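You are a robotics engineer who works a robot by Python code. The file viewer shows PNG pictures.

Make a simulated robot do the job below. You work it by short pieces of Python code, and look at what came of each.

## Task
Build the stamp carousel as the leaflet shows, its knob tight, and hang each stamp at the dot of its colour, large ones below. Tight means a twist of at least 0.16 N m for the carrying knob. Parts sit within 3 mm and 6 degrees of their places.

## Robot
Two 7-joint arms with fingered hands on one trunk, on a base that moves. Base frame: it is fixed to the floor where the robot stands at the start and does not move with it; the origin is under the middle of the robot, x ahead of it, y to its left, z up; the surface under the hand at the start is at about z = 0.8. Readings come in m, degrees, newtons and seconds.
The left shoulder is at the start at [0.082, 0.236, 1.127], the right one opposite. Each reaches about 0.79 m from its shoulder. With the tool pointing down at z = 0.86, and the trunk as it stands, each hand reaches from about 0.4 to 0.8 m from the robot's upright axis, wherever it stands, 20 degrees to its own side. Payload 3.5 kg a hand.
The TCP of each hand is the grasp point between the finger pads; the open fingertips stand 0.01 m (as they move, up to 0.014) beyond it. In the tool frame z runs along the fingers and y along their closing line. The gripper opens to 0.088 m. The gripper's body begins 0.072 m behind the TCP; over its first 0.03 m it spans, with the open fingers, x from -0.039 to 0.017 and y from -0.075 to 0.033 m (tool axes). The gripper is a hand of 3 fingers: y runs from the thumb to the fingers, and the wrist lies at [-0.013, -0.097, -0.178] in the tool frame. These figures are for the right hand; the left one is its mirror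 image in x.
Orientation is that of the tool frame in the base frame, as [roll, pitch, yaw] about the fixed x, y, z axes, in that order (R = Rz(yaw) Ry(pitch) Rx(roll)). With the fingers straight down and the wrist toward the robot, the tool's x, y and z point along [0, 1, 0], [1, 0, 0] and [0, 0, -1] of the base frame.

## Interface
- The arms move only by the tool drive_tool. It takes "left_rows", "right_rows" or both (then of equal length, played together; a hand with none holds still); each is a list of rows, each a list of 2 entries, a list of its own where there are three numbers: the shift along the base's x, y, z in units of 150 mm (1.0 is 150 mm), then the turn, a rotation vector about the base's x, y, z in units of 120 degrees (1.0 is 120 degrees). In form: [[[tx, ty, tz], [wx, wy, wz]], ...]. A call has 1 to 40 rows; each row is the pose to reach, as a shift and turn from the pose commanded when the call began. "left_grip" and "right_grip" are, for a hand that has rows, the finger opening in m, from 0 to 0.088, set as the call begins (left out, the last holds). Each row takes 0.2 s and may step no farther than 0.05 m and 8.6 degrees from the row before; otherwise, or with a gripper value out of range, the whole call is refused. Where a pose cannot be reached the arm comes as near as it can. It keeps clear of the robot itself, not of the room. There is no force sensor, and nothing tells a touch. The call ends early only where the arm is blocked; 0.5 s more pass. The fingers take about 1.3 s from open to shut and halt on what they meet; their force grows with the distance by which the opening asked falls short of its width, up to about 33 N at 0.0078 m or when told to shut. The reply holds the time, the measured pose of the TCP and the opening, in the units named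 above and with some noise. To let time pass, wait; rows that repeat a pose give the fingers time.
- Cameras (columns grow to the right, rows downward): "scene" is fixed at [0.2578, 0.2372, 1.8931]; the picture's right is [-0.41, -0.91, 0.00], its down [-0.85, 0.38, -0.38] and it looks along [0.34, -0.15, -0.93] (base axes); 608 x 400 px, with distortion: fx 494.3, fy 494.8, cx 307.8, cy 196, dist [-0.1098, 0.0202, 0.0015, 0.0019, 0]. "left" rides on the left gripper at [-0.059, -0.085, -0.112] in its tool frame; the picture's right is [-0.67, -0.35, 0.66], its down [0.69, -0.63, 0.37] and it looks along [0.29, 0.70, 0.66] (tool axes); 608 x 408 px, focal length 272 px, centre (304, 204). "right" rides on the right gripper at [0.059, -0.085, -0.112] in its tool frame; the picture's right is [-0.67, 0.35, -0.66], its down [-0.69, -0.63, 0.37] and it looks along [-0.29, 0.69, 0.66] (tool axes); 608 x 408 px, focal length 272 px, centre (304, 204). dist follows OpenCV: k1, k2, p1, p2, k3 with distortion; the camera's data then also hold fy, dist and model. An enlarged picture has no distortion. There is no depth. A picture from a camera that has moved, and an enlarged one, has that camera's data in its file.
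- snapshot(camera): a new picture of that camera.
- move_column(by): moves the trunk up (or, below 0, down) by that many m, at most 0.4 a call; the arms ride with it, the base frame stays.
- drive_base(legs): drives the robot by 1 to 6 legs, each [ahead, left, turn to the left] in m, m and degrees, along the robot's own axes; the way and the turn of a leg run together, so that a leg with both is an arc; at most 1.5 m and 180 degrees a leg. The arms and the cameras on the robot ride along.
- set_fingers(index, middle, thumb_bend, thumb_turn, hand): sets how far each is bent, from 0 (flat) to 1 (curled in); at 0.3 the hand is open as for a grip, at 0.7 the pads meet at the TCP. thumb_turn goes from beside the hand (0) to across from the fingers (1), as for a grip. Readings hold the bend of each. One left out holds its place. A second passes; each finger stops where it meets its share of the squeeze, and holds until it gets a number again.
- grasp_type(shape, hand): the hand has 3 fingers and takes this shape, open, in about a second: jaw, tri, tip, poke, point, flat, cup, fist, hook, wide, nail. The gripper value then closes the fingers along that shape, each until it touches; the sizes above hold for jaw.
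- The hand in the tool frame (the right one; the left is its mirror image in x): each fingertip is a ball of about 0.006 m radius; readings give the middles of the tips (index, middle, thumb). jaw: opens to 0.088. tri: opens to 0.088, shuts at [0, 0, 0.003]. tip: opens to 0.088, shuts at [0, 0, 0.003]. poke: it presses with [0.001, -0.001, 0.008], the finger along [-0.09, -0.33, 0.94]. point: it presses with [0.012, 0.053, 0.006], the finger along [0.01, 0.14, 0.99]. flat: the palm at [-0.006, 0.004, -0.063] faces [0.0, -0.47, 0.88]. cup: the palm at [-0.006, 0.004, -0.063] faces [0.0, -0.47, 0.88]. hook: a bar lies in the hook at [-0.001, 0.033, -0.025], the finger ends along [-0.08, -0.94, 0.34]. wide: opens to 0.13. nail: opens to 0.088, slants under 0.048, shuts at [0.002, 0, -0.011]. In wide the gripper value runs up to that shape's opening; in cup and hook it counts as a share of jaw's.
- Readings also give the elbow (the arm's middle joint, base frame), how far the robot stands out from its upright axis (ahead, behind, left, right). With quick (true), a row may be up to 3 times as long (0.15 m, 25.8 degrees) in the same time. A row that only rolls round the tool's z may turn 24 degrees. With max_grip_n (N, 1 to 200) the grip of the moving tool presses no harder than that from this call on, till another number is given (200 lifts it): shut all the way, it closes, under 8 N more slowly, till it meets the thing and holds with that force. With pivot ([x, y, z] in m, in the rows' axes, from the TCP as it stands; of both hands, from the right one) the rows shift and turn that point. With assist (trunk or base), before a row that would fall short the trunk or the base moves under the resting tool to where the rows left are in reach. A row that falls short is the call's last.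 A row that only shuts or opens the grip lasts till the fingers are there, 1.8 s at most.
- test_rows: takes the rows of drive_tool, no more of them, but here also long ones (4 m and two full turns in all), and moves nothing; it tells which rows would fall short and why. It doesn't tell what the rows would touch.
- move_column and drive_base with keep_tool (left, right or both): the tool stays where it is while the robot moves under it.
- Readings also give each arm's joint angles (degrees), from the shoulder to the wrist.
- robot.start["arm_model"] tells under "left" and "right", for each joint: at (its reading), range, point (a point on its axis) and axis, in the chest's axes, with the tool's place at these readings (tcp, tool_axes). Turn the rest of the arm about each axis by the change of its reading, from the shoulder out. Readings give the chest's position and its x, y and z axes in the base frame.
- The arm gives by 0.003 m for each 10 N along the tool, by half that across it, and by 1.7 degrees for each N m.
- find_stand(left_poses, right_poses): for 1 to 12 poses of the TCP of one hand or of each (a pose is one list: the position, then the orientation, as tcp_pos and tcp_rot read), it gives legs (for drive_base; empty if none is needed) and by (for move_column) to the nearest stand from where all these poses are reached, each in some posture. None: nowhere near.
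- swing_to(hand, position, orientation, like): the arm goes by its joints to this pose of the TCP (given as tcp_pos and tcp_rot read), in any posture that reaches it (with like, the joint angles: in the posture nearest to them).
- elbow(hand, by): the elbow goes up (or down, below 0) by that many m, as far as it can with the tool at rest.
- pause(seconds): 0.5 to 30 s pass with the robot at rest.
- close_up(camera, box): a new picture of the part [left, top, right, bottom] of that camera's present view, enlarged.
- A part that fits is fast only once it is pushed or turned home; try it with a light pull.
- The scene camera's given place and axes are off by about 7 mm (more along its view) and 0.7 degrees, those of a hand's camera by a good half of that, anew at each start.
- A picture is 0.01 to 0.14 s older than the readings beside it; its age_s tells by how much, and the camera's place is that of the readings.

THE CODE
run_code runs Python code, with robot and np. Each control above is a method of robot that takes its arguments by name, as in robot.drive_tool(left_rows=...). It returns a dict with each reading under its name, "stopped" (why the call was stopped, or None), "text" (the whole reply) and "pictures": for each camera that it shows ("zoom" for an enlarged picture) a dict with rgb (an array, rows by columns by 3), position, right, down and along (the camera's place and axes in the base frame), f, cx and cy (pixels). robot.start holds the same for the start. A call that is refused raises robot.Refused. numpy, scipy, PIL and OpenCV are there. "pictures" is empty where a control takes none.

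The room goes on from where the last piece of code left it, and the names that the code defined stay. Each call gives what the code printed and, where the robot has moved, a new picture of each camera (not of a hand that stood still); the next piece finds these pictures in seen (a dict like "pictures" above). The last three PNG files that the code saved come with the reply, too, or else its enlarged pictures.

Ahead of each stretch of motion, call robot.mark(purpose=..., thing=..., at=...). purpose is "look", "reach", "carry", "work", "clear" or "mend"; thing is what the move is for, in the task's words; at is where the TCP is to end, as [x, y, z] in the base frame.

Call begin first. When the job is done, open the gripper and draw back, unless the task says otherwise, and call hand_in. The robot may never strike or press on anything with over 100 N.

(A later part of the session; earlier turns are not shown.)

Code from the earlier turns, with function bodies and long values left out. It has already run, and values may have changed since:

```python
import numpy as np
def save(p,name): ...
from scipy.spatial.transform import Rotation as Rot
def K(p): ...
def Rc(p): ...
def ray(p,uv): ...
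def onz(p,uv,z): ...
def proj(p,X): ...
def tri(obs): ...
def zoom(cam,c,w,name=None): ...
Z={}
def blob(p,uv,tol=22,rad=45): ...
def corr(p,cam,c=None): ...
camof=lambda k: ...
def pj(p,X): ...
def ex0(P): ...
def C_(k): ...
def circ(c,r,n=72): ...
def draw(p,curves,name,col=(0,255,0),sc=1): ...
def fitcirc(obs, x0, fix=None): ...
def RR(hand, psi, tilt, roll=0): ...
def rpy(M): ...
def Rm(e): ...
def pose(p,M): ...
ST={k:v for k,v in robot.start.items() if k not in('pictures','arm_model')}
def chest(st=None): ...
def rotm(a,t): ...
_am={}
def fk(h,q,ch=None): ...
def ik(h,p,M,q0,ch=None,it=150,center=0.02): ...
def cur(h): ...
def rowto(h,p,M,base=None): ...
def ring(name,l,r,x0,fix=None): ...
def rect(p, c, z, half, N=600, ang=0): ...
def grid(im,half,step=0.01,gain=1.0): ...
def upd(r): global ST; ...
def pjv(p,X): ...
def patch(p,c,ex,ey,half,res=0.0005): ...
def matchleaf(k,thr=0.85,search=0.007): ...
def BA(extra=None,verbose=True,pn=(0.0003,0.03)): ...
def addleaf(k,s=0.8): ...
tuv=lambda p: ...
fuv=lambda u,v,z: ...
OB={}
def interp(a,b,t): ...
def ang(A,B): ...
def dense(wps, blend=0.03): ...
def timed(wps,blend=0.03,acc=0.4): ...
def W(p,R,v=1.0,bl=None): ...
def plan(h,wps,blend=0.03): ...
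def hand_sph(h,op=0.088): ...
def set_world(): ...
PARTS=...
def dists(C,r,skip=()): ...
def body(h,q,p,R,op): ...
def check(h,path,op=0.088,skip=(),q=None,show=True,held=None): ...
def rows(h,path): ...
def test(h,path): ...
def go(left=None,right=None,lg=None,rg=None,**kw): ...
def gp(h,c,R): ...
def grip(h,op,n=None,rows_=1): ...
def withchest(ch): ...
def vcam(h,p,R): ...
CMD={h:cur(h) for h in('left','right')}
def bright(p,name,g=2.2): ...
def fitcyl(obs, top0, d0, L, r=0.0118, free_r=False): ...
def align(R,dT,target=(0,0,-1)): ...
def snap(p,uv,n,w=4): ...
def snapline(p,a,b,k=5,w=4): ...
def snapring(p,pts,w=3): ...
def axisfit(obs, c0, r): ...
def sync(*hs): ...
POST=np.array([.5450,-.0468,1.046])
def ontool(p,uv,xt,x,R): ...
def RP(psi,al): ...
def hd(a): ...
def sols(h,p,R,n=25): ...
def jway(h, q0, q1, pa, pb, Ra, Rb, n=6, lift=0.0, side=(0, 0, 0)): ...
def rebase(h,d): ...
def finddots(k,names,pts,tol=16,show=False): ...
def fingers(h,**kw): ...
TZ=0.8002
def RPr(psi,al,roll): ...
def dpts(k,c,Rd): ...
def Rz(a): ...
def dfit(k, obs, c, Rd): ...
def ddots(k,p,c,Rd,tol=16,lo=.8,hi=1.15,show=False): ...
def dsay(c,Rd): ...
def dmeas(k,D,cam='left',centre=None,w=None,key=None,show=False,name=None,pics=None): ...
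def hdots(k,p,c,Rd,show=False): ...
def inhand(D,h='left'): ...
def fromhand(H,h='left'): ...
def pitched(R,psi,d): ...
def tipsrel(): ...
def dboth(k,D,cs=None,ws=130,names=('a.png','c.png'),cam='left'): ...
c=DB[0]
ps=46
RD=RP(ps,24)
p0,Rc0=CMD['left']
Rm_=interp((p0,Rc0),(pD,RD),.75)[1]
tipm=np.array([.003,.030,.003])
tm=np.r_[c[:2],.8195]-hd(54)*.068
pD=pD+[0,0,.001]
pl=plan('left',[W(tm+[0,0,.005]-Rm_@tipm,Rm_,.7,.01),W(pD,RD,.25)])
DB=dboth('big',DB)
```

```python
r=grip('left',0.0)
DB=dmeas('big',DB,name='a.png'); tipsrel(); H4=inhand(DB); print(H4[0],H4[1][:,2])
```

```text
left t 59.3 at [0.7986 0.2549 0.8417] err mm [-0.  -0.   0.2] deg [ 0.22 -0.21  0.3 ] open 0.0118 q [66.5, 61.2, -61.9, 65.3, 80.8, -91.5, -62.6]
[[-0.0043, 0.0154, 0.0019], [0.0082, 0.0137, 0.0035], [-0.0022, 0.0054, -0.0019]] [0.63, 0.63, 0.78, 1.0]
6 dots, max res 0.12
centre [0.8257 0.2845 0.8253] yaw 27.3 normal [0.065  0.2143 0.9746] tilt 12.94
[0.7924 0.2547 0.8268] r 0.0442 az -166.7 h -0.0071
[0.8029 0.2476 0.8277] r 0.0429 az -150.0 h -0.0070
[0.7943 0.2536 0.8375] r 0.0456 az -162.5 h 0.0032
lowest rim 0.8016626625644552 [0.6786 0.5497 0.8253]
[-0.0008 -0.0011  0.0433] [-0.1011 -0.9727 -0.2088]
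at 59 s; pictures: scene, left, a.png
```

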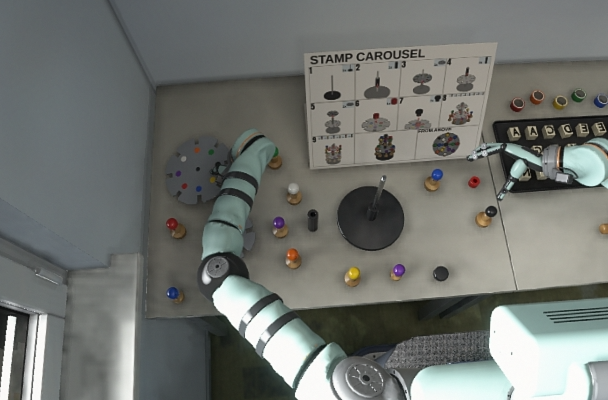

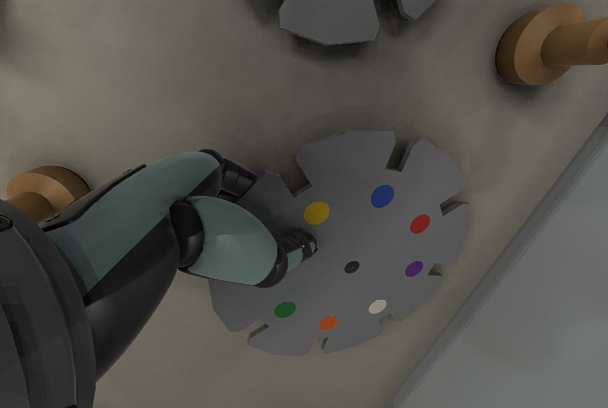

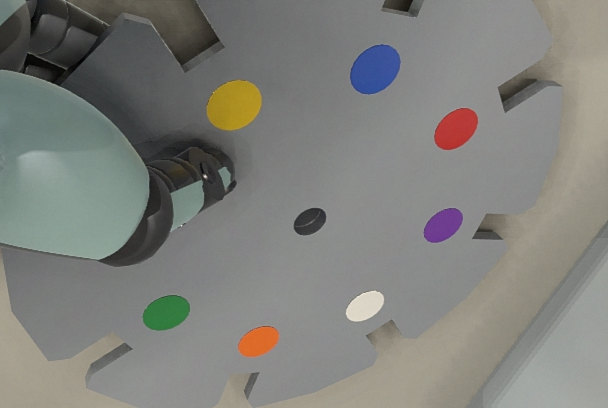

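```python
robot.mark(purpose='carry',thing='large disc',at=[.53,-.01,.90])
def level(H,dz,v=.4,h='left'):
    p0,Rc0=CMD[h]; Rn=align(Rc0,H[1][:,2],(0,0,1))
    return plan(h,[W(p0+[0,0,dz],Rn,v)])
pl=level(H4,.03); Q,e,b=check('left',pl,.01,skip=('big',))
if b[0][1][0]>0.008:
    r=go(left=pl); print(ST['left_fingertips'])
    DB=dmeas('big',fromhand(H4),name='a.png'); tipsrel(); H5=inhand(DB); print(H5[0],H5[1][:,2])
    Z['r21']=zoom('right',(180,130),110); bright(Z['r21'],'b.png',1.6)
```

```text
left rows 6 ikerr 0.0000 0.0 q end [  70.   59.  -67.   67.   75. -101.  -55.] max step 2.0
  q min [  67.   59.  -67.   64.   75. -101.  -63.] max [ 70.  60. -62.  67.  80. -92. -55.]
  clear [('table', (0.026, 0, 1)), ('greenL', (0.037, 5, 11)), ('greenL_f', (0.059, 0, 11)), ('small', (0.063, 0, 9)), ('whiteL', (0.07, 5, 13))]
left t 61.6 at [0.7994 0.2536 0.8726] err mm [ 0.8 -1.3  1.1] deg [ 0.01 -0.01  0.19] open 0.01 q [69.5, 59.8, -66.2, 68.3, 75.1, -102.1, -53.9]
[[-0.0037, 0.0169, 0.0017], [0.0077, 0.0127, 0.0019], [-0.0034, 0.0064, -0.002]]
6 dots, max res 0.2
centre [0.8252 0.2884 0.8545] yaw 29.5 normal [-0.1027  0.3599  0.9273] tilt 21.98
[0.7942 0.2559 0.8562] r 0.0444 az -165.3 h -0.0069
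[0.8035 0.2487 0.8591] r 0.0448 az -149.7 h -0.0078
[0.7942 0.2539 0.8671] r 0.0479 az -159.4 h 0.0025
lowest rim 0.8176330804281323 [0.6768 0.5532 0.8545]
[-0.0032  0.0091  0.0459] [-0.4133 -0.9106  0.0012]
at 62 s; pictures: scene, left, a.png, b.png
```

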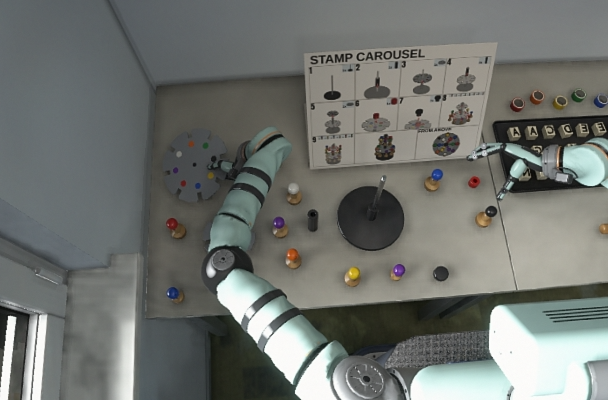

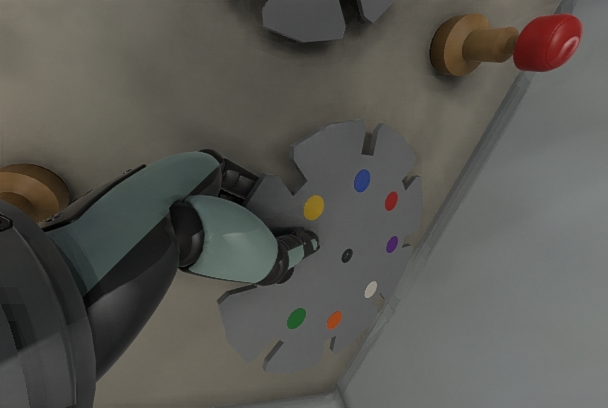

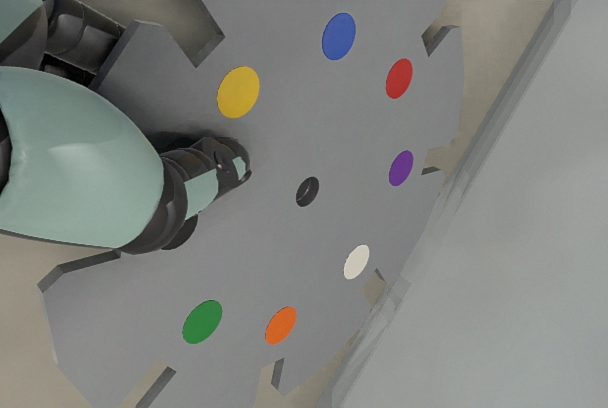

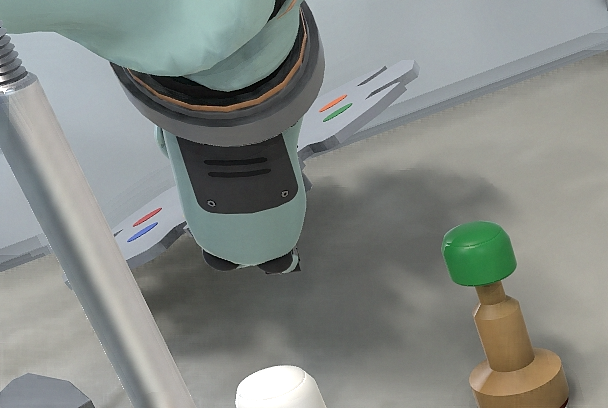

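```python
r=upd(robot.pause(seconds=1.5)); print(r['t'],ST['left_fingertips'])
DB=dmeas('big',fromhand(H5)); H6=inhand(DB); print(H6[0],H6[1][:,2],ang(H5[1],H6[1]))
```

```text
63.1 [[-0.0037, 0.0169, 0.0017], [0.0077, 0.0127, 0.0019], [-0.0017, 0.0047, -0.0002]]
5 dots, max res 0.2
centre [0.8251 0.2885 0.8541] yaw 30.5 normal [-0.0765  0.3459  0.9351] tilt 20.75
[-0.0034  0.0093  0.0461] [-0.3856 -0.9227  0.0066] 2.2515243979919677
at 63 s; pictures: scene, 204_zoom.png
```

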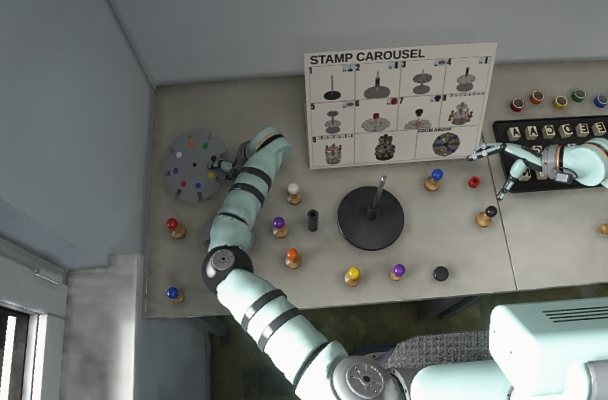

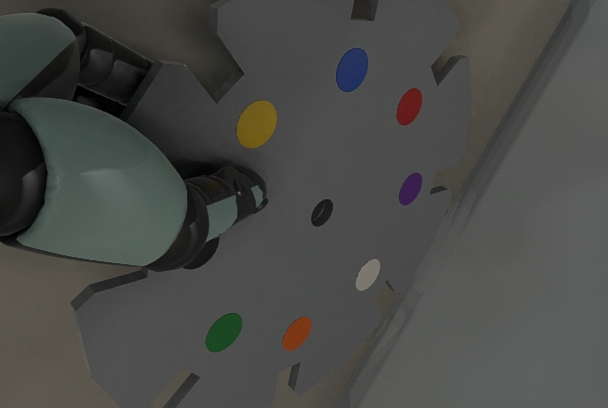

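```python
def dtarget(H,c,yaw):
    R=Rz(yaw)@H[1].T; return np.array(c)-R@H[0],R
def dheld(H,Rr=.088):
    P=[H[0]+H[1]@np.array([np.cos(a)*Rr,np.sin(a)*Rr,-.002]) for a in np.linspace(0,2*np.pi,24,endpoint=False)]
    return np.array(P),np.full(24,.003)
for yaw in(-60,-80,-100):
    print('yaw',yaw)
    wps=[W(*dtarget(H6,DB[0]+[-.005,-.01,.05],25)),W(*dtarget(H6,fuv(.60,.42,1.06),-15)),W(*dtarget(H6,POST+[0,0,.05],yaw),1,.001)]
    p1=plan('left',wps,blend=.06); Q,e,b=check('left',p1,.01,skip=('big',),held=dheld(H6)); test('left',p1)
    p2=timed([wps[-1],W(*dtarget(H6,np.r_[POST[:2],.898],yaw))]); check('left',p2,.01,skip=('big',),held=dheld(H6),q=Q[-1]); test('left',(p1+p2))
```

```text
yaw -60
left rows 16 ikerr 0.0414 3.7 q end [  69.   46.  -27.  143.  117. -163.  -66.] max step 48.0
  q min [  46.   46.  -72.   67.   74. -163.  -68.] max [  79.   90.  -14.  143.  117. -102.  -52.]
  clear [('lwall', (0.02, 0, 28)), ('table', (0.023, 0, 31)), ('post', (0.034, 12, 45)), ('greenL', (0.036, 1, 11)), ('small', (0.046, 0, 36))]
left hand would fall short: row 12, 13, 14, 15, 16 (row 12: joint 4, 6 at its end (1 is at the shoulder); short by 0.041 m and 7.0 degrees; the last pose is in reach with the trunk moved by -0.1 m; with assist the robot looks for a place from which the rows are in reach)
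left rows 7 ikerr 0.0491 3.7 q end [  -1.    1.  -20.  143.   13.  -91. -171.] max step 94.0
  q min [  -1.  -22.  -27.  143.   13. -163. -171.] max [ 66.  45. -10. 143. 113. -91. -68.]
  clear [('yellowL', (-0.004, 6, 11)), ('sl2', (0.029, 6, 1)), ('post', (0.032, 2, 0)), ('sl1', (0.036, 6, 35)), ('purpleS', (0.04, 6, 11))]
left hand would fall short: row 12, 13, 14, 15, 16, 17, 18, 19, 20, 21, 22, 23 (row 12: joint 4, 6 at its end (1 is at the shoulder); short by 0.041 m and 7.0 degrees; another posture of the arm reaches the last pose; with assist the robot looks for a place from which the rows are in reach)
yaw -80
left rows 18 ikerr 0.0287 2.9 q end [  47.   49.   -0.  143.  100. -121. -130.] max step 38.0
  q min [  39.   48.  -72.   67.   74. -150. -130.] max [  77.   94.   -0.  143.  100. -102.  -52.]
  clear [('lwall', (0.02, 0, 28)), ('table', (0.023, 0, 31)), ('post', (0.034, 13, 45)), ('greenL', (0.036, 1, 11)), ('small', (0.046, 0, 36))]
left hand would fall short: row 12, 13, 14, 15, 16, 17, 18 (row 12: joint 4 at its end (1 is at the shoulder); short by 0.016 m and 4.0 degrees; the last pose is in reach with the trunk moved by -0.05 m; with assist the robot looks for a place from which the rows are in reach)
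left rows 7 ikerr 0.0341 3.1 q end [   5.   35.  -14.  142.   44.  -78. -169.] max step 18.0
  q min [   5.   21.  -14.  142.   44. -121. -171.] max [  45.   48.   -0.  143.   98.  -78. -132.]
  clear [('yellowL', (-0.0, 6, 11)), ('sl2', (0.029, 6, 1)), ('post', (0.032, 2, 0)), ('sl1', (0.037, 6, 36)), ('yellowL_f', (0.051, 6, 11))]
left hand would fall short: row 12, 13, 14, 15, 16, 17, 18, 19, 20, 21, 22, 23, 24, 25 (row 12: joint 4 at its end (1 is at the shoulder); short by 0.016 m and 4.0 degrees; another posture of the arm reaches the last pose; with assist the robot looks for a place from which the rows are in reach)
yaw -100
left rows 21 ikerr 0.0047 0.5 q end [  32.   74.    2.  137.  103.  -73. -171.] max step 31.0
  q min [  22.   58.  -72.   67.   73. -124. -171.] max [ 76. 100.   2. 143. 103. -46. -52.]
  clear [('lwall', (0.02, 0, 28)), ('table', (0.023, 0, 31)), ('post', (0.033, 15, 46)), ('greenL', (0.036, 1, 11)), ('sill', (0.044, 12, 18))]
every row is in reach
left rows 7 ikerr 0.0381 7.3 q end [  25.   -7.   28.  136.  114. -163. -171.] max step 41.0
  q min [  25.   -8.    3.  136.  100. -163. -171.] max [  31.   71.   30.  139.  114.  -75. -171.]
  clear [('sl1', (0.024, 6, 9)), ('sl2', (0.029, 6, 1)), ('post', (0.032, 2, 0)), ('orangeL', (0.036, 6, 11)), ('yellowL', (0.041, 6, 11))]
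left hand would fall short: row 26, 27, 28 (row 26: joint 6, 7 at its end (1 is at the shoulder); short by 0.036 m and 0.0 degrees; another posture of the arm reaches the last pose; with assist the robot looks for a place from which the rows are in reach)
at 63 s; pictures: scene
```

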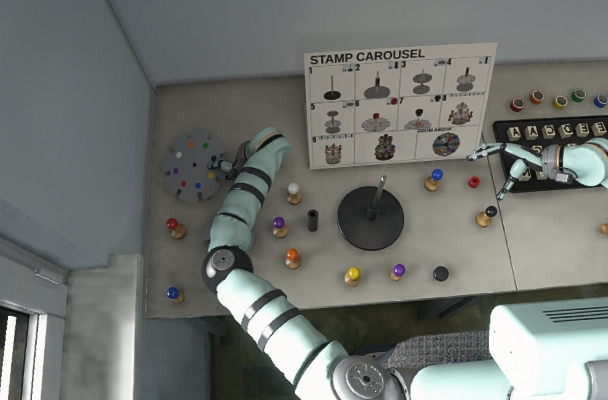

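```python
sv=chest()
def shifted(ch,du,dv=0,dyaw=0):
    b=np.array([.0484,-.0081,0]); Rr=Rz(dyaw)
    return b+Rr@(ch[0]-b)+fuv(du,dv,0),Rr@ch[1]
def margin(h,Q):
    lo,hi=_am[h]['rng'].T; return np.minimum(Q-lo,hi-Q).min(0)
for du,dv in((0,0),(-.08,0),(-.14,0)):
  withchest(shifted(sv,du,dv))
  for yaw in(10,-15,-40,-60,-80,-100):
    wps=[W(*dtarget(H6,fuv(.58,.40,1.08),10)),W(*dtarget(H6,POST+[0,0,.05],yaw),1,.001)]
    p1=timed(wps); p2=timed([wps[-1],W(*dtarget(H6,np.r_[POST[:2],.898],yaw))])
    Q,e,b=check('left',p1+p2,.01,skip=('big','sl2','post'),held=dheld(H6),q=[70,75,-60,100,85,-115,-55],show=False)
    wr=dtarget(H6,np.r_[POST[:2],.898],yaw); wr=wr[0]+wr[1]@np.array([.013,-.097,-.178])
    print(du,yaw,'err %.3f'%e,'marg',np.round(margin('left',Q)),b[:2],'wrist',np.round(tuv(wr),2),'elbow',np.round(tuv(fk('left',Q[-1])[2][3]),2))
withchest(sv)
```

```text
0 10 err 0.000 marg [ 31.  34.  31.  23.  10.   5. 162.] [('sl1', (0.037, 15, 30)), ('purpleS', (0.052, 15, 37))] wrist [ 0.42 -0.06  0.99] elbow [0.42 0.15 1.18]
0 -15 err 0.000 marg [ 38.  43.  33.  16.  26.   5. 161.] [('purpleS', (0.011, 14, 11)), ('sl1', (0.036, 14, 32))] wrist [0.34 0.   0.99] elbow [0.43 0.2  1.18]
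0 -40 err 0.014 marg [ 28.  38.  10.   1.  31.   1. 152.] [('purpleS', (0.006, 15, 11)), ('yellowL', (0.033, 15, 9))] wrist [0.3  0.09 0.99] elbow [0.4  0.16 1.25]
0 -60 err 0.049 marg [65.  1. 61.  1. 36.  1.  1.] [('yellowL', (-0.004, 18, 11)), ('sl1', (0.036, 18, 35))] wrist [0.3  0.17 0.99] elbow [0.08 0.25 0.81]
0 -80 err 0.034 marg [66. 44. 61.  1. 36.  1.  1.] [('yellowL', (-0.0, 20, 11)), ('sl1', (0.037, 20, 36))] wrist [0.32 0.25 0.99] elbow [0.12 0.41 0.86]
0 -100 err 0.038 marg [66. 15. 61.  1. 36.  1.  1.] [('sl1', (0.024, 23, 9)), ('orangeL', (0.036, 23, 11))] wrist [0.37 0.31 0.99] elbow [0.21 0.21 0.83]
-0.08 10 err 0.000 marg [ 40.  35.  36.  43.  19.  10. 142.] [('sl1', (0.037, 15, 30)), ('purpleS', (0.052, 15, 37))] wrist [ 0.42 -0.06  0.99] elbow [0.35 0.17 1.15]
-0.08 -15 err 0.000 marg [ 48.  50.  41.  31.  39.  10. 141.] [('purpleS', (0.011, 14, 11)), ('sl1', (0.036, 14, 32))] wrist [0.34 0.   0.99] elbow [0.36 0.25 1.14]
-0.08 -40 err 0.000 marg [ 69.  69.  58.  11.  52.  11. 122.] [('purpleS', (0.006, 15, 11)), ('yellowL', (0.033, 15, 9))] wrist [0.3  0.09 0.99] elbow [0.32 0.37 1.07]
-0.08 -60 err 0.000 marg [75. 78. 72.  4. 53. 11. 79.] [('yellowL', (-0.004, 18, 11)), ('sl1', (0.036, 18, 35))] wrist [0.3  0.17 0.99] elbow [0.24 0.45 1.02]
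-0.08 -80 err 0.000 marg [75. 65. 73.  8. 53. 11. 38.] [('yellowL', (-0.0, 20, 11)), ('sl1', (0.037, 20, 36))] wrist [0.32 0.25 0.99] elbow [0.18 0.5  1.02]
-0.08 -100 err 0.054 marg [76. 19. 73. 12. 53.  1.  1.] [('sl1', (0.024, 23, 9)), ('orangeL', (0.036, 23, 11))] wrist [0.37 0.31 0.99] elbow [0.19 0.22 0.85]
-0.14 10 err 0.000 marg [ 48.  33.  44.  56.  29.  12. 123.] [('sl1', (0.037, 15, 30)), ('purpleS', (0.052, 15, 37))] wrist [ 0.42 -0.06  0.99] elbow [0.29 0.16 1.11]
-0.14 -15 err 0.000 marg [ 57.  51.  51.  44.  50.  15. 122.] [('purpleS', (0.011, 14, 11)), ('sl1', (0.036, 14, 32))] wrist [0.34 0.   0.99] elbow [0.3  0.26 1.11]
-0.14 -40 err 0.000 marg [ 75.  68.  66.  23.  68.  20. 104.] [('purpleS', (0.006, 15, 11)), ('yellowL', (0.033, 15, 9))] wrist [0.3  0.09 0.99] elbow [0.26 0.37 1.05]
-0.14 -60 err 0.000 marg [79. 78. 79. 17. 70. 21. 68.] [('yellowL', (-0.004, 18, 11)), ('sl1', (0.036, 18, 35))] wrist [0.3  0.17 0.99] elbow [0.2  0.44 1.03]
-0.14 -80 err 0.000 marg [79. 70. 79. 21. 71. 21. 29.] [('yellowL', (-0.0, 20, 11)), ('sl1', (0.037, 20, 36))] wrist [0.32 0.25 0.99] elbow [0.16 0.48 1.04]
-0.14 -100 err 0.072 marg [79. 21. 80. 25. 59.  1.  1.] [('sl1', (0.024, 23, 9)), ('orangeL', (0.036, 23, 11))] wrist [0.37 0.31 0.99] elbow [0.17 0.22 0.88]
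at 63 s; pictures: none, as the robot has not moved
```

```python
del PARTS['big']; set_world()
wps=[W(*dtarget(H6,DB[0]+[-.005,-.015,.06],25),.6),W(*dtarget(H6,fuv(.655,.44,1.07),-15),.8)]
pl=plan('left',wps,blend=.06); Q,e,b=check('left',pl,.01,held=dheld(H6)); test('left',pl)
if b[0][1][0]>0.01 and e<.001:
    r=go(left=pl); print(ST['left_fingertips'])
    DB=dmeas('big',fromhand(H6),name='a.png'); H7=inhand(DB); print(H7[0],H7[1][:,2],ang(H6[1],H7[1]))
```

```text
left rows 12 ikerr 0.0000 0.0 q end [  79.   87.  -63.  120.   76. -108.  -79.] max step 9.0
  q min [  70.   58.  -71.   67.   74. -122.  -79.] max [  79.   87.  -63.  120.   76. -102.  -54.]
  clear [('lwall', (0.021, 0, 28)), ('table', (0.024, 0, 31)), ('greenL', (0.035, 1, 11)), ('small', (0.046, 0, 36)), ('redL_f', (0.054, 0, 33))]
every row is in reach
left t 66.1 at [0.7207 0.1779 1.0784] err mm [ 0.4 -2.3  1.4] deg [ 0.01  0.19 -0.14] open 0.0098 q [77.6, 87.0, -60.8, 120.8, 77.4, -110.3, -78.7]
[[-0.0034, 0.0163, 0.0021], [0.0084, 0.0143, 0.0019], [-0.0006, 0.0044, -0.0012]]
4 dots, max res 0.07
centre [0.7664 0.1862 1.0664] yaw -15.1 normal [ 0.1211 -0.1921  0.9739] tilt 13.13
[-0.0008  0.0135  0.046 ] [-0.193  -0.9745  0.1143] 13.034239596024232
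at 66 s; pictures: scene, left, a.png
```

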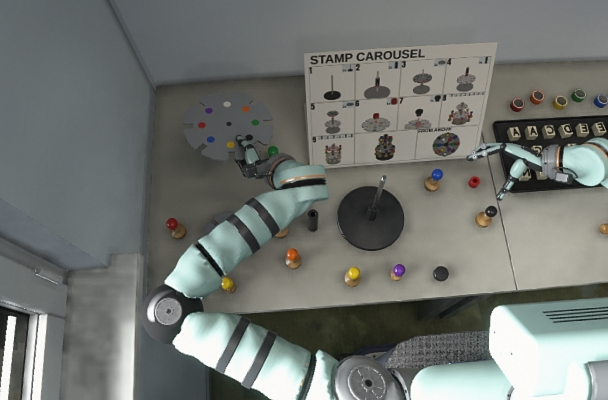

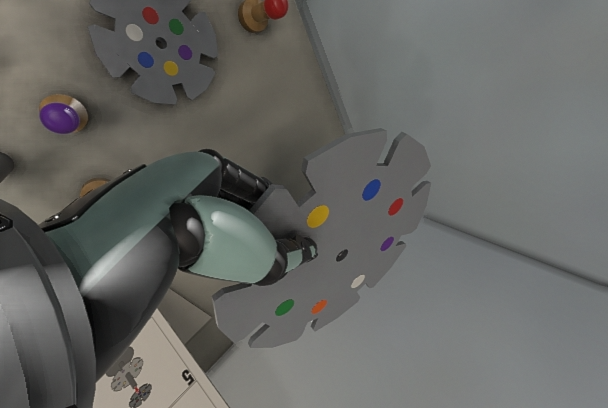

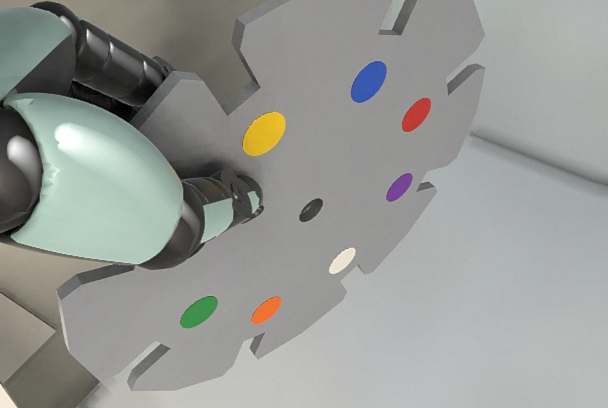

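```python
r=upd(robot.drive_base(legs=[[-0.08,0,0]])); print(ST['robot x, y, heading'],ST['left_fingertips'])
sync()
DB=dmeas('big',fromhand(H7)); H8=inhand(DB); print(H8[0],H8[1][:,2],ang(H7[1],H8[1]))
wps=[W(*dtarget(H8,fuv(.56,.33,1.11),-45),.8),W(*dtarget(H8,POST+[0,0,.055],-86),.8)]
pl=plan('left',wps,blend=.06); Q,e,b=check('left',pl,.01,held=dheld(H8)); test('left',pl)
p2=timed([wps[-1],W(*dtarget(H8,np.r_[POST[:2],.898],-86))]); check('left',p2,.01,skip=('sl2',),held=dheld(H8),q=Q[-1]); test('left',(pl+p2))
```

```text
[-0.0217, 0.0217, -20.5] [[-0.0063, 0.005, 0.0], [0.0019, 0.0145, 0.0027], [0.0105, 0.0103, -0.0042]]
Traceback (most recent call last):
  File "code76", line 4, in <module>
    DB=dmeas('big',fromhand(H7)); H8=inhand(DB); print(H8[0],H8[1][:,2],ang(H7[1],H8[1]))
  File "code60", line 11, in dmeas
    c,Rd,e=dfit(k,[(p,f)],c,Rd)
           ~~~~^^^^^^^^^^^^^^^^
  File "code59", line 16, in dfit
    s=least_squares(res,np.zeros(6),x_scale=[.001]*3+[.01]*3,loss='soft_l1')
  File "code59", line 15, in res
    return np.concatenate(r)
           ~~~~~~~~~~~~~~^^^
ValueError: need at least one array to concatenate
at 68 s; pictures: scene, right, left, 220_zoom.png
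```

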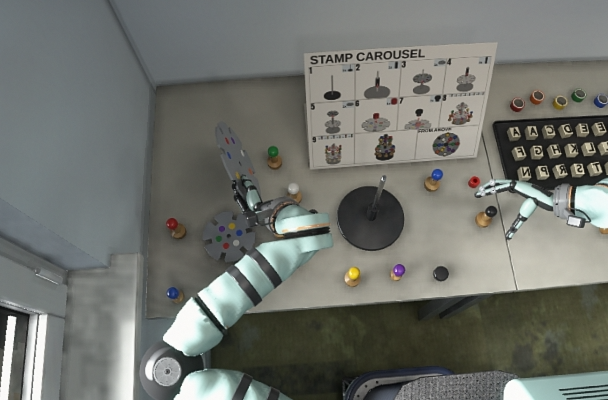

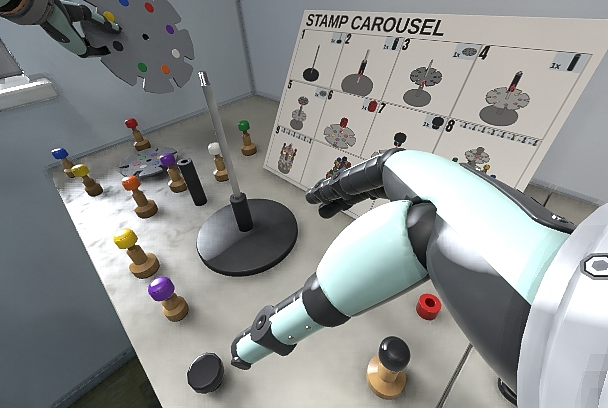

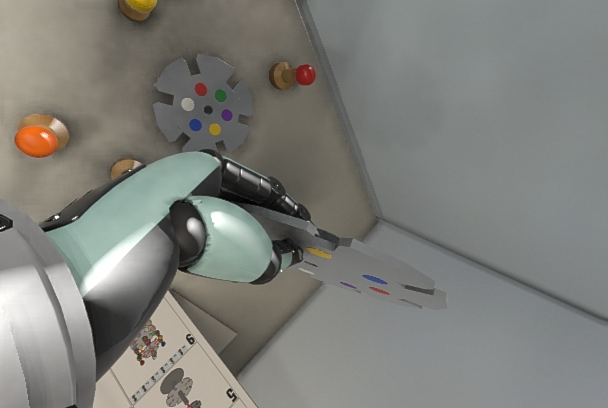

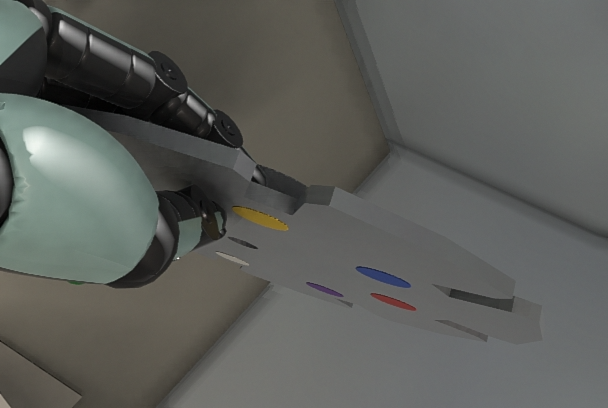

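```python
r=robot.snapshot(camera='right'); print(r['text'][:900])
Z['r22']=zoom('right',(125,55),170); bright(Z['r22'],'b.png',1.4)
Z['s22']=zoom('scene',(245,170),160); bright(Z['s22'],'c.png',1.6)
Z['l22']=zoom('left',(310,240),300); bright(Z['l22'],'a.png',1.7)
```

```text
taken
at 68 s; pictures: b.png, c.png, a.png
```

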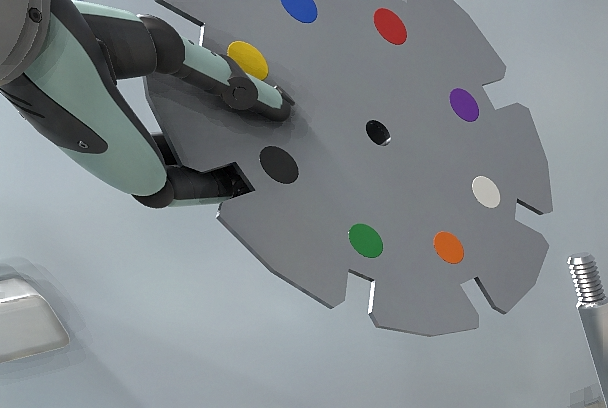

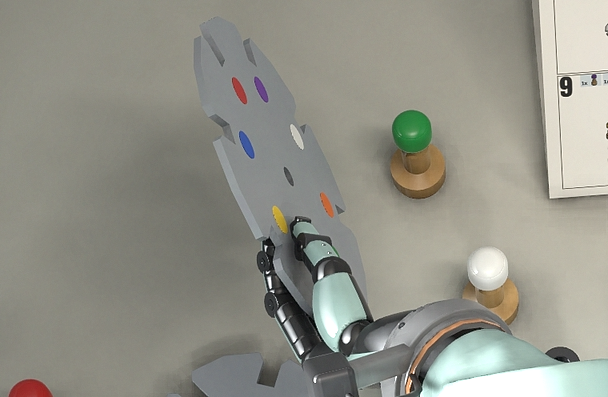

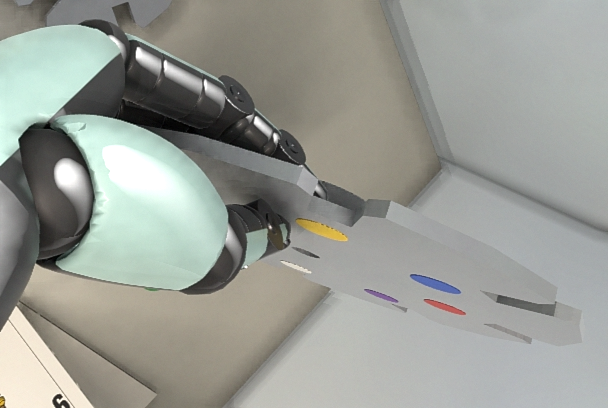

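```python
pr_=C_('r22'); ps_=C_('s22')
fr={n:blob(pr_,uv,16,40)[0]+.5 for n,uv in dict(red=(390,27),purple=(464,104),white=(485,191),orange=(448,247),green=(366,240),black=(279,164)).items()}
fs=dict(red=(239,90),purple=(261,89),blue=(246,144),white=(297,137),orange=(326,204),yellow=(279,219))
c,Rd=fromhand(H7); Rd=Rot.from_rotvec(cur('left')[1][:,2]*np.radians(-60)).as_matrix()@Rd
c,Rd,e=dfit('big',[(pr_,fr),(ps_,fs)],c,Rd); DB=(c,Rd); dsay(*DB); print(e); H8=inhand(DB); print(H8[0],H8[1][:,2]); tipsrel()
x,R=cur('left')
for n,t in dict(iDIP=(-.008,.014,-.01),iPIP=(-.009,.022,-.029),iMCP=(-.008,.025,-.066),mDIP=(.006,.025,-.007),mPIP=(.011,.035,-.027),mMCP=(.014,.027,-.07),palm=(.006,.004,-.063),tMCP=(.004,-.012,-.035),tCMC=(-.005,-.023,-.08)).items():
    w=(x+R@np.array(t)-c)@Rd; print(n,'r %.4f az %.0f h %.4f'%(np.hypot(*w[:2]),np.degrees(np.arctan2(w[1],w[0])),w[2]))
```

```text
centre [0.6834 0.1952 1.0495] yaw -20.2 normal [-0.0873 -0.9503  0.2988] tilt 72.61
3.06
[0.0224 0.0206 0.0368] [ 0.7566 -0.6396 -0.1357]
[0.6454 0.2137 1.0747] r 0.0487 az -174.1 h -0.0067
[0.6484 0.21   1.0628] r 0.0396 az -162.2 h -0.0070
[0.642  0.2001 1.0633] r 0.0438 az -156.2 h 0.0032
lowest rim 0.9618106133550688 [0.5754 0.4172 1.0495]
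iDIP r 0.0548 az -162 h -0.0124
iPIP r 0.0712 az -151 h -0.0157
iMCP r 0.1066 az -144 h -0.0119
mDIP r 0.0460 az -144 h -0.0093
mPIP r 0.0657 az -132 h -0.0092
mMCP r 0.1072 az -136 h 0.0041
palm r 0.1018 az -149 h 0.0118
tMCP r 0.0792 az -163 h 0.0167
tCMC r 0.1255 az -159 h 0.0230
at 68 s; pictures: none, as the robot has not moved
```

```python
print(ST['left_bend'])
robot.mark(purpose='mend',thing='large disc',at=[.79,.22,.875])
RL=RPr(18,5,-27); pL=np.array([.795,.225,.875])
pl=plan('left',[W([.77,.22,1.02],RPr(12,3,-15),.9),W(pL,RL,.7)],blend=.06)
Q,e,b=check('left',pl,.01,held=dheld(H8)); test('left',pl)
print(RL@H8[1][:,2])
```

```text
[0.71, 0.61, 0.71, 1.0]
left rows 12 ikerr 0.0000 0.0 q end [ 59.  63. -56.  71.  46. -48. -71.] max step 7.0
  q min [  59.   63.  -61.   71.   46. -107.  -81.] max [ 76.  86. -56. 119.  75. -48. -71.]
  clear [('greenL', (0.022, 9, 44)), ('greenL_f', (0.024, 11, 44)), ('table', (0.025, 11, 47)), ('small', (0.055, 11, 11)), ('purpleL', (0.056, 11, 14))]
every row is in reach
[ 0.0657 -0.3822  0.9217]
at 68 s; pictures: scene
```

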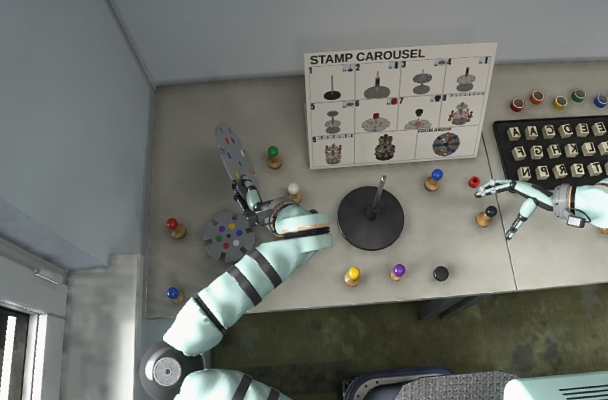

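```python
pL=np.array([.795,.245,.875])
pl=plan('left',[W([.77,.24,1.02],RPr(12,3,-15),.9),W(pL,RL,.7)],blend=.06)
r=go(left=pl); print(ST['left_fingertips'],ST['left_bend'])
Z['s23']=zoom('scene',(210,150),130); bright(Z['s23'],'c.png',1.6)
Z['r23']=zoom('right',(215,120),120); bright(Z['r23'],'b.png',1.5)
c,Rd=fromhand(H8); fs=hdots('big',C_('s23'),c,Rd); print(fs.keys())
if len(fs)>=4:
    c,Rd,e=dfit('big',[(C_('s23'),fs)],c,Rd); DB=(c,Rd); dsay(*DB); H9=inhand(DB); print(e,H9[0],H9[1][:,2]); tipsrel()
```

```text
left t 70.5 at [0.7956 0.2464 0.8769] err mm [0.6 1.4 1.9] deg [-0.2  -0.08  0.06] open 0.0044 q [56.7, 66.2, -54.3, 72.5, 47.2, -46.2, -72.3]
[[-0.0039, 0.0008, -0.0032], [0.0059, 0.0156, 0.0047], [0.0143, 0.0156, -0.0072]] [0.74, 0.61, 0.7, 1.0]
dict_keys(['purple', 'red', 'blue', 'yellow', 'green', 'orange'])
centre [0.8374 0.2145 0.8544] yaw -34.9 normal [ 0.0705 -0.5808  0.811 ] tilt 35.81
0.04 [0.0294 0.0374 0.0317] [ 0.8755 -0.4473 -0.1829]
[0.7914 0.2483 0.8747] r 0.0602 az -178.5 h -0.0064
[0.803  0.2358 0.8654] r 0.0415 az -172.6 h -0.0059
[0.7943 0.2251 0.8702] r 0.0469 az -160.1 h 0.0036
lowest rim 0.7990579436421237 [0.7135 0.4879 0.8544]
at 71 s; pictures: scene, left, c.png, b.png
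```

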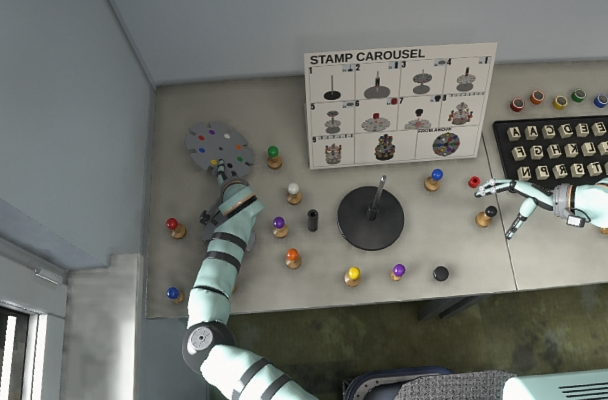

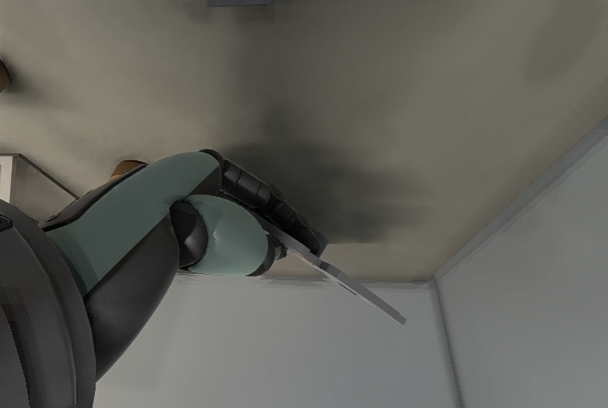

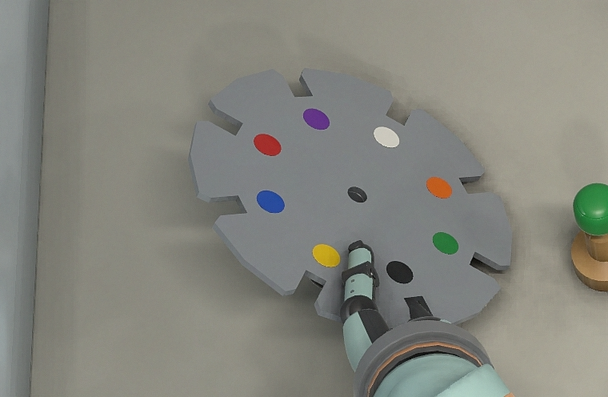

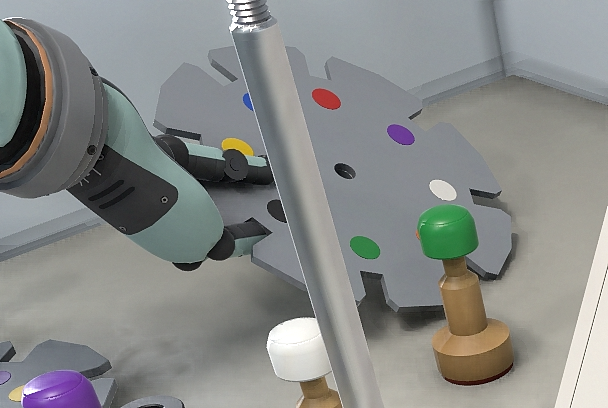

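```python
OB['greenL'][2]=TZ
RA=RP(-3,22); pin_t=np.array([.003,.009,0])
pA=np.array([.795,.246,.830])-RA@pin_t
pl=plan('left',[W(pA,RA,.45)]); Q,e,b=check('left',pl,.02); test('left',pl)
if b[0][1][0]>0.008 and e<.001:
    r=go(left=pl,lg=0.0,max_grip_n=10); print(ST['left_fingertips'],ST['left_bend'])
    DB=dboth('big',(np.array([.836,.228,.828]),Rz(-33))); H9=inhand(DB); print(H9[0],H9[1][:,2]); tipsrel()
```

```text
left rows 13 ikerr 0.0000 0.0 q end [  67.   61.  -64.   52.   88.  -56. -136.] max step 6.0
  q min [  58.   61.  -64.   52.   49.  -56. -136.] max [ 67.  66. -55.  71.  88. -44. -75.]
  clear [('table', (0.015, 12, 1)), ('small', (0.025, 12, 9)), ('purpleL', (0.066, 0, 14)), ('redL', (0.073, 4, 16)), ('greenL', (0.077, 0, 11))]
every row is in reach
left t 73.4 at [0.7975 0.2492 0.8403] err mm [-1.   0.4  2. ] deg [-0.11 -0.19  0.2 ] open 0.0014 q [66.2, 62.5, -63.3, 54.8, 86.8, -56.2, -134.7]
[[-0.0047, 0.0149, 0.0026], [0.009, 0.0158, 0.0054], [0.0068, 0.0035, 0.0003]] [0.63, 0.6, 0.7, 1.0]
centre [0.8254 0.2058 0.8242] yaw -64.7 normal [ 0.1248 -0.1072  0.9864] tilt 9.47
res 3.05 6 6
[0.0419 0.0038 0.0338] [ 0.1027 -0.9639 -0.2457]
[0.7946 0.254  0.8255] r 0.0567 az -173.2 h -0.0078
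[0.7962 0.2402 0.8236] r 0.0444 az -165.4 h -0.0079
[0.7961 0.2425 0.837 ] r 0.0483 az -166.7 h 0.0050
lowest rim 0.8058236738711221 [0.7052 0.4757 0.8242]
at 73 s; pictures: scene, left, a.png, c.png
```

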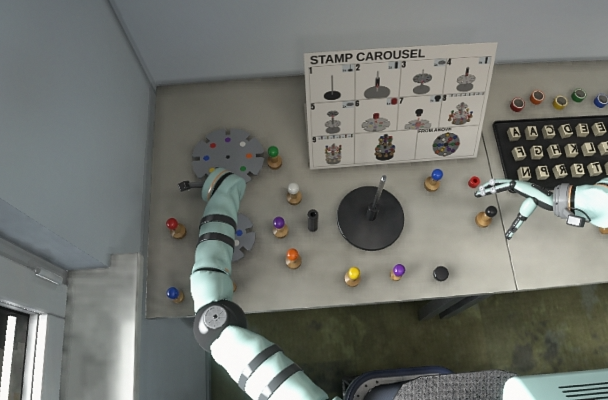

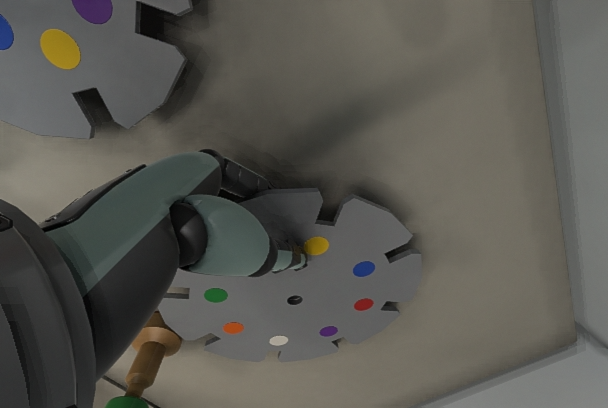

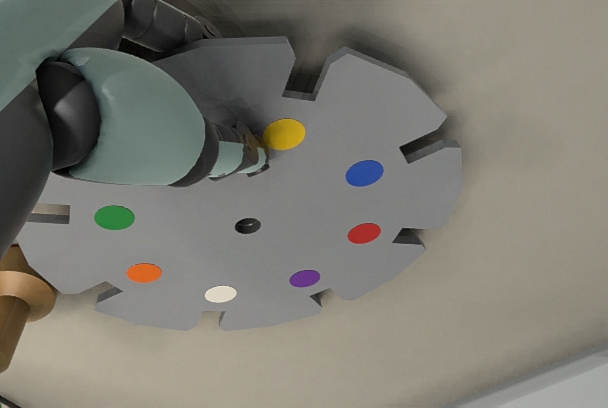

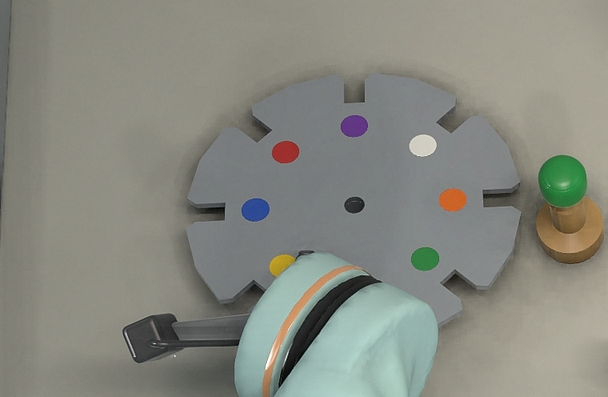

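```python
p0,Rc0=CMD['left']
r=go(left=plan('left',[W(p0+[.012,.042,.001],Rc0,.3)]))
r=grip('left',.04)
DB=dboth('big',(DB[0]+[.012,.042,0],DB[1])); tipsrel()
```

```text
left t 75.1 at [0.8098 0.2909 0.8413] err mm [-0.7  0.1  2. ] deg [-0.11 -0.19 -0.3 ] open 0.0006 q [65.0, 62.0, -59.7, 45.9, 92.5, -54.9, -147.7]
left t 76.6 at [0.8094 0.2909 0.841 ] err mm [-1.1  0.1  1.7] deg [-0.01 -0.1  -0.4 ] open 0.0472 q [65.0, 62.1, -59.8, 46.1, 92.5, -55.1, -147.6]
[[-0.0052, 0.037, 0.0035], [0.0087, 0.0291, 0.0021], [-0.0004, -0.0263, 0.0024]] [0.42, 0.49, 0.51, 1.0]
centre [0.8341 0.2459 0.8233] yaw -69.1 normal [ 0.074  -0.0822  0.9939] tilt 6.35
res 1.35 5 5
[0.7992 0.2967 0.8054] r 0.0593 az -166.8 h -0.0245
[0.8    0.2827 0.8132] r 0.0488 az -158.1 h -0.0155
[0.8214 0.2906 0.8645] r 0.0503 az 177.0 h 0.0364
lowest rim 0.8095558613120373 [0.6997 0.5164 0.8233]
at 77 s; pictures: scene, left, a.png, c.png
```

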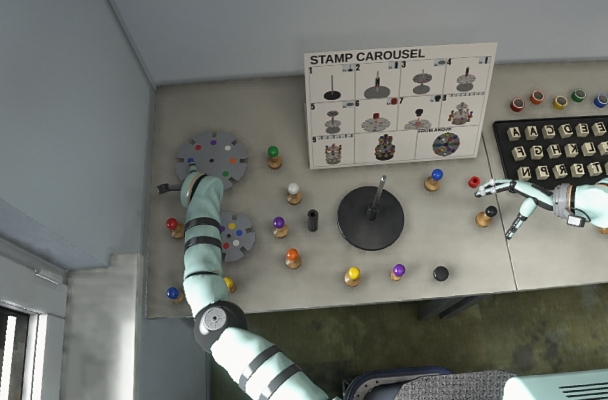

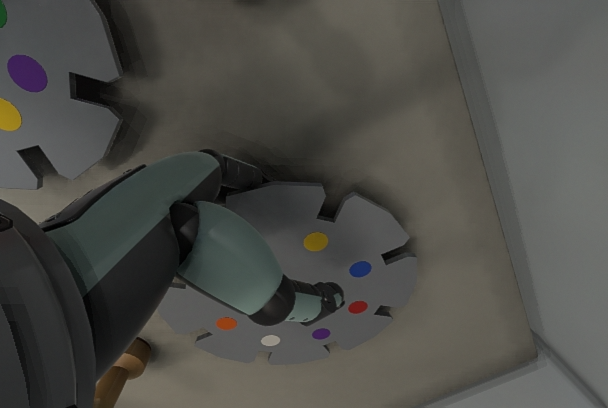

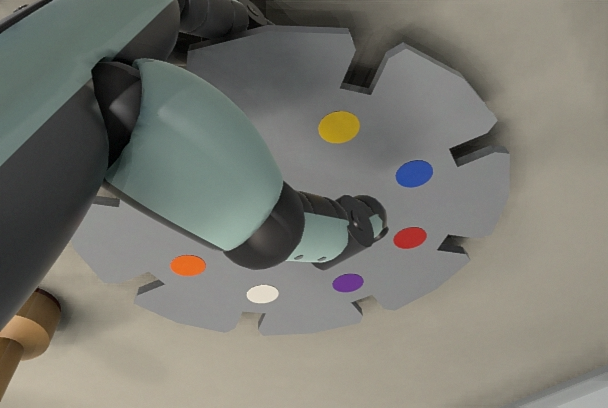

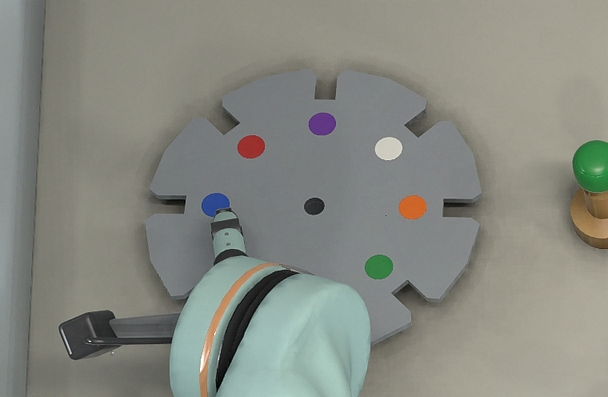

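```python
robot.mark(purpose='reach',thing='large disc',at=[.807,.248,.841])
RD=RP(-2,20); cD=np.array([.8365,.2455])
pD=np.r_[cD,.840]-hd(-2)*.030-RD[:,0]*.002
pl=plan('left',[W(pD-hd(-2)*.012,RD,.3,.008),W(pD,RD,.15)]); Q,e,b=check('left',pl,.04); test('left',pl)
r=go(left=pl); print(ST['left_fingertips'])
DB=dboth('big',DB); tipsrel(); H9=inhand(DB); print(H9[0],H9[1][:,2])
```

```text
left rows 6 ikerr 0.0000 0.0 q end [  67.   60.  -63.   51.   85.  -54. -136.] max step 5.0
  q min [  65.   60.  -63.   46.   84.  -55. -146.] max [  67.   62.  -60.   55.   91.  -54. -133.]
  clear [('table', (0.007, 0, 1)), ('small', (0.023, 3, 9)), ('lwall', (0.058, 0, 16)), ('redL', (0.064, 0, 11)), ('redL_f', (0.071, 0, 9))]
every row is in reach
left t 78.1 at [0.8022 0.2496 0.8425] err mm [-4.4  1.1  2.5] deg [ 0.11  0.3  -0.1 ] open 0.0475 q [67.4, 62.1, -65.5, 53.6, 86.1, -53.8, -134.2]
[[-0.0059, 0.036, 0.0029], [0.0095, 0.0299, 0.0033], [-0.0004, -0.0263, 0.0024]]
centre [0.8351 0.236  0.827 ] yaw -46.8 normal [ 0.1592 -0.065   0.9851] tilt 9.90
res 2.0 6 4
[0.7927 0.2559 0.8077] r 0.0428 az -159.0 h -0.0270
[0.7946 0.2404 0.8133] r 0.0379 az -138.5 h -0.0202
[0.8136 0.2495 0.8663] r 0.0317 az -163.7 h 0.0344
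lowest rim 0.8079281129190635 [0.704  0.5074 0.827 ]
[0.0124 0.0029 0.0366] [ 0.0574 -0.98   -0.1904]
at 78 s; pictures: scene, left, a.png, c.png
```

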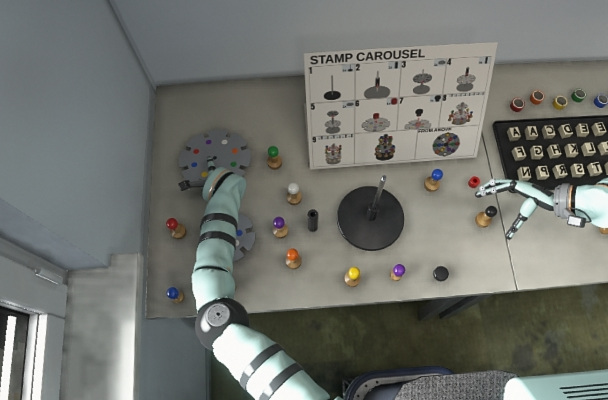

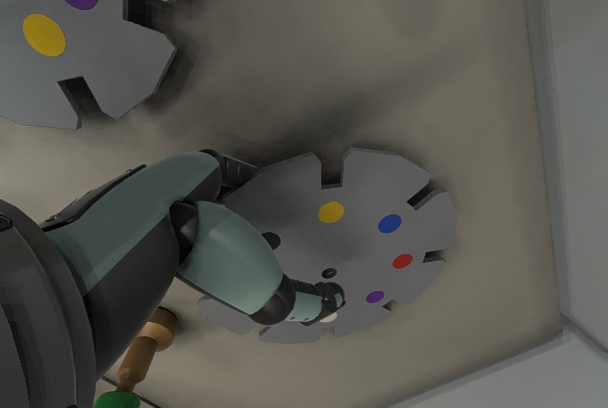

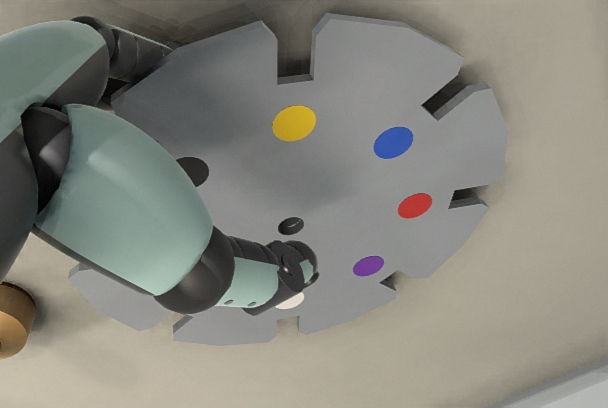

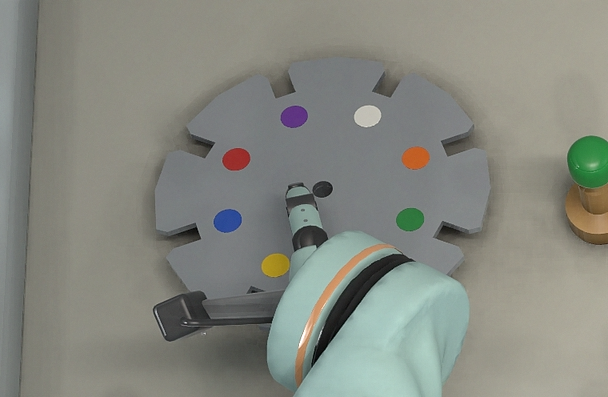

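```python
x,R=cur('left'); p0,Rc0=CMD['left']
piv=np.array([.002,.012,-.048]); Rn=Rz(-7)@Rc0
pn=p0+Rc0@piv-Rn@piv+hd(-9)*.002+[0,0,.002]
r=go(left=plan('left',[W(pn,Rn,.2)]))
DB=dmeas('big',DB); H9=inhand(DB); print(H9[0],H9[1][:,2]); tipsrel()
```

```text
left t 81.6 at [0.8066 0.2449 0.843 ] err mm [-1.6  2.7  1. ] deg [0.03 0.2  0.1 ] open 0.0505 q [66.4, 61.9, -63.0, 51.8, 90.5, -52.3, -146.3]
4 dots, max res 0.11
centre [0.8381 0.2363 0.8245] yaw -47.5 normal [ 0.1879 -0.0808  0.9789] tilt 11.80
[0.0037 0.0061 0.0369] [ 0.0507 -0.9871 -0.152 ]
[0.7983 0.2505 0.8072] r 0.0379 az -152.1 h -0.0256
[0.7973 0.2375 0.8116] r 0.0376 az -132.8 h -0.0204
[0.8179 0.2435 0.8669] r 0.0297 az -153.7 h 0.0370
lowest rim 0.802603306633002 [0.7068 0.5087 0.8245]
at 82 s; pictures: scene, left, 252_zoom.png
```

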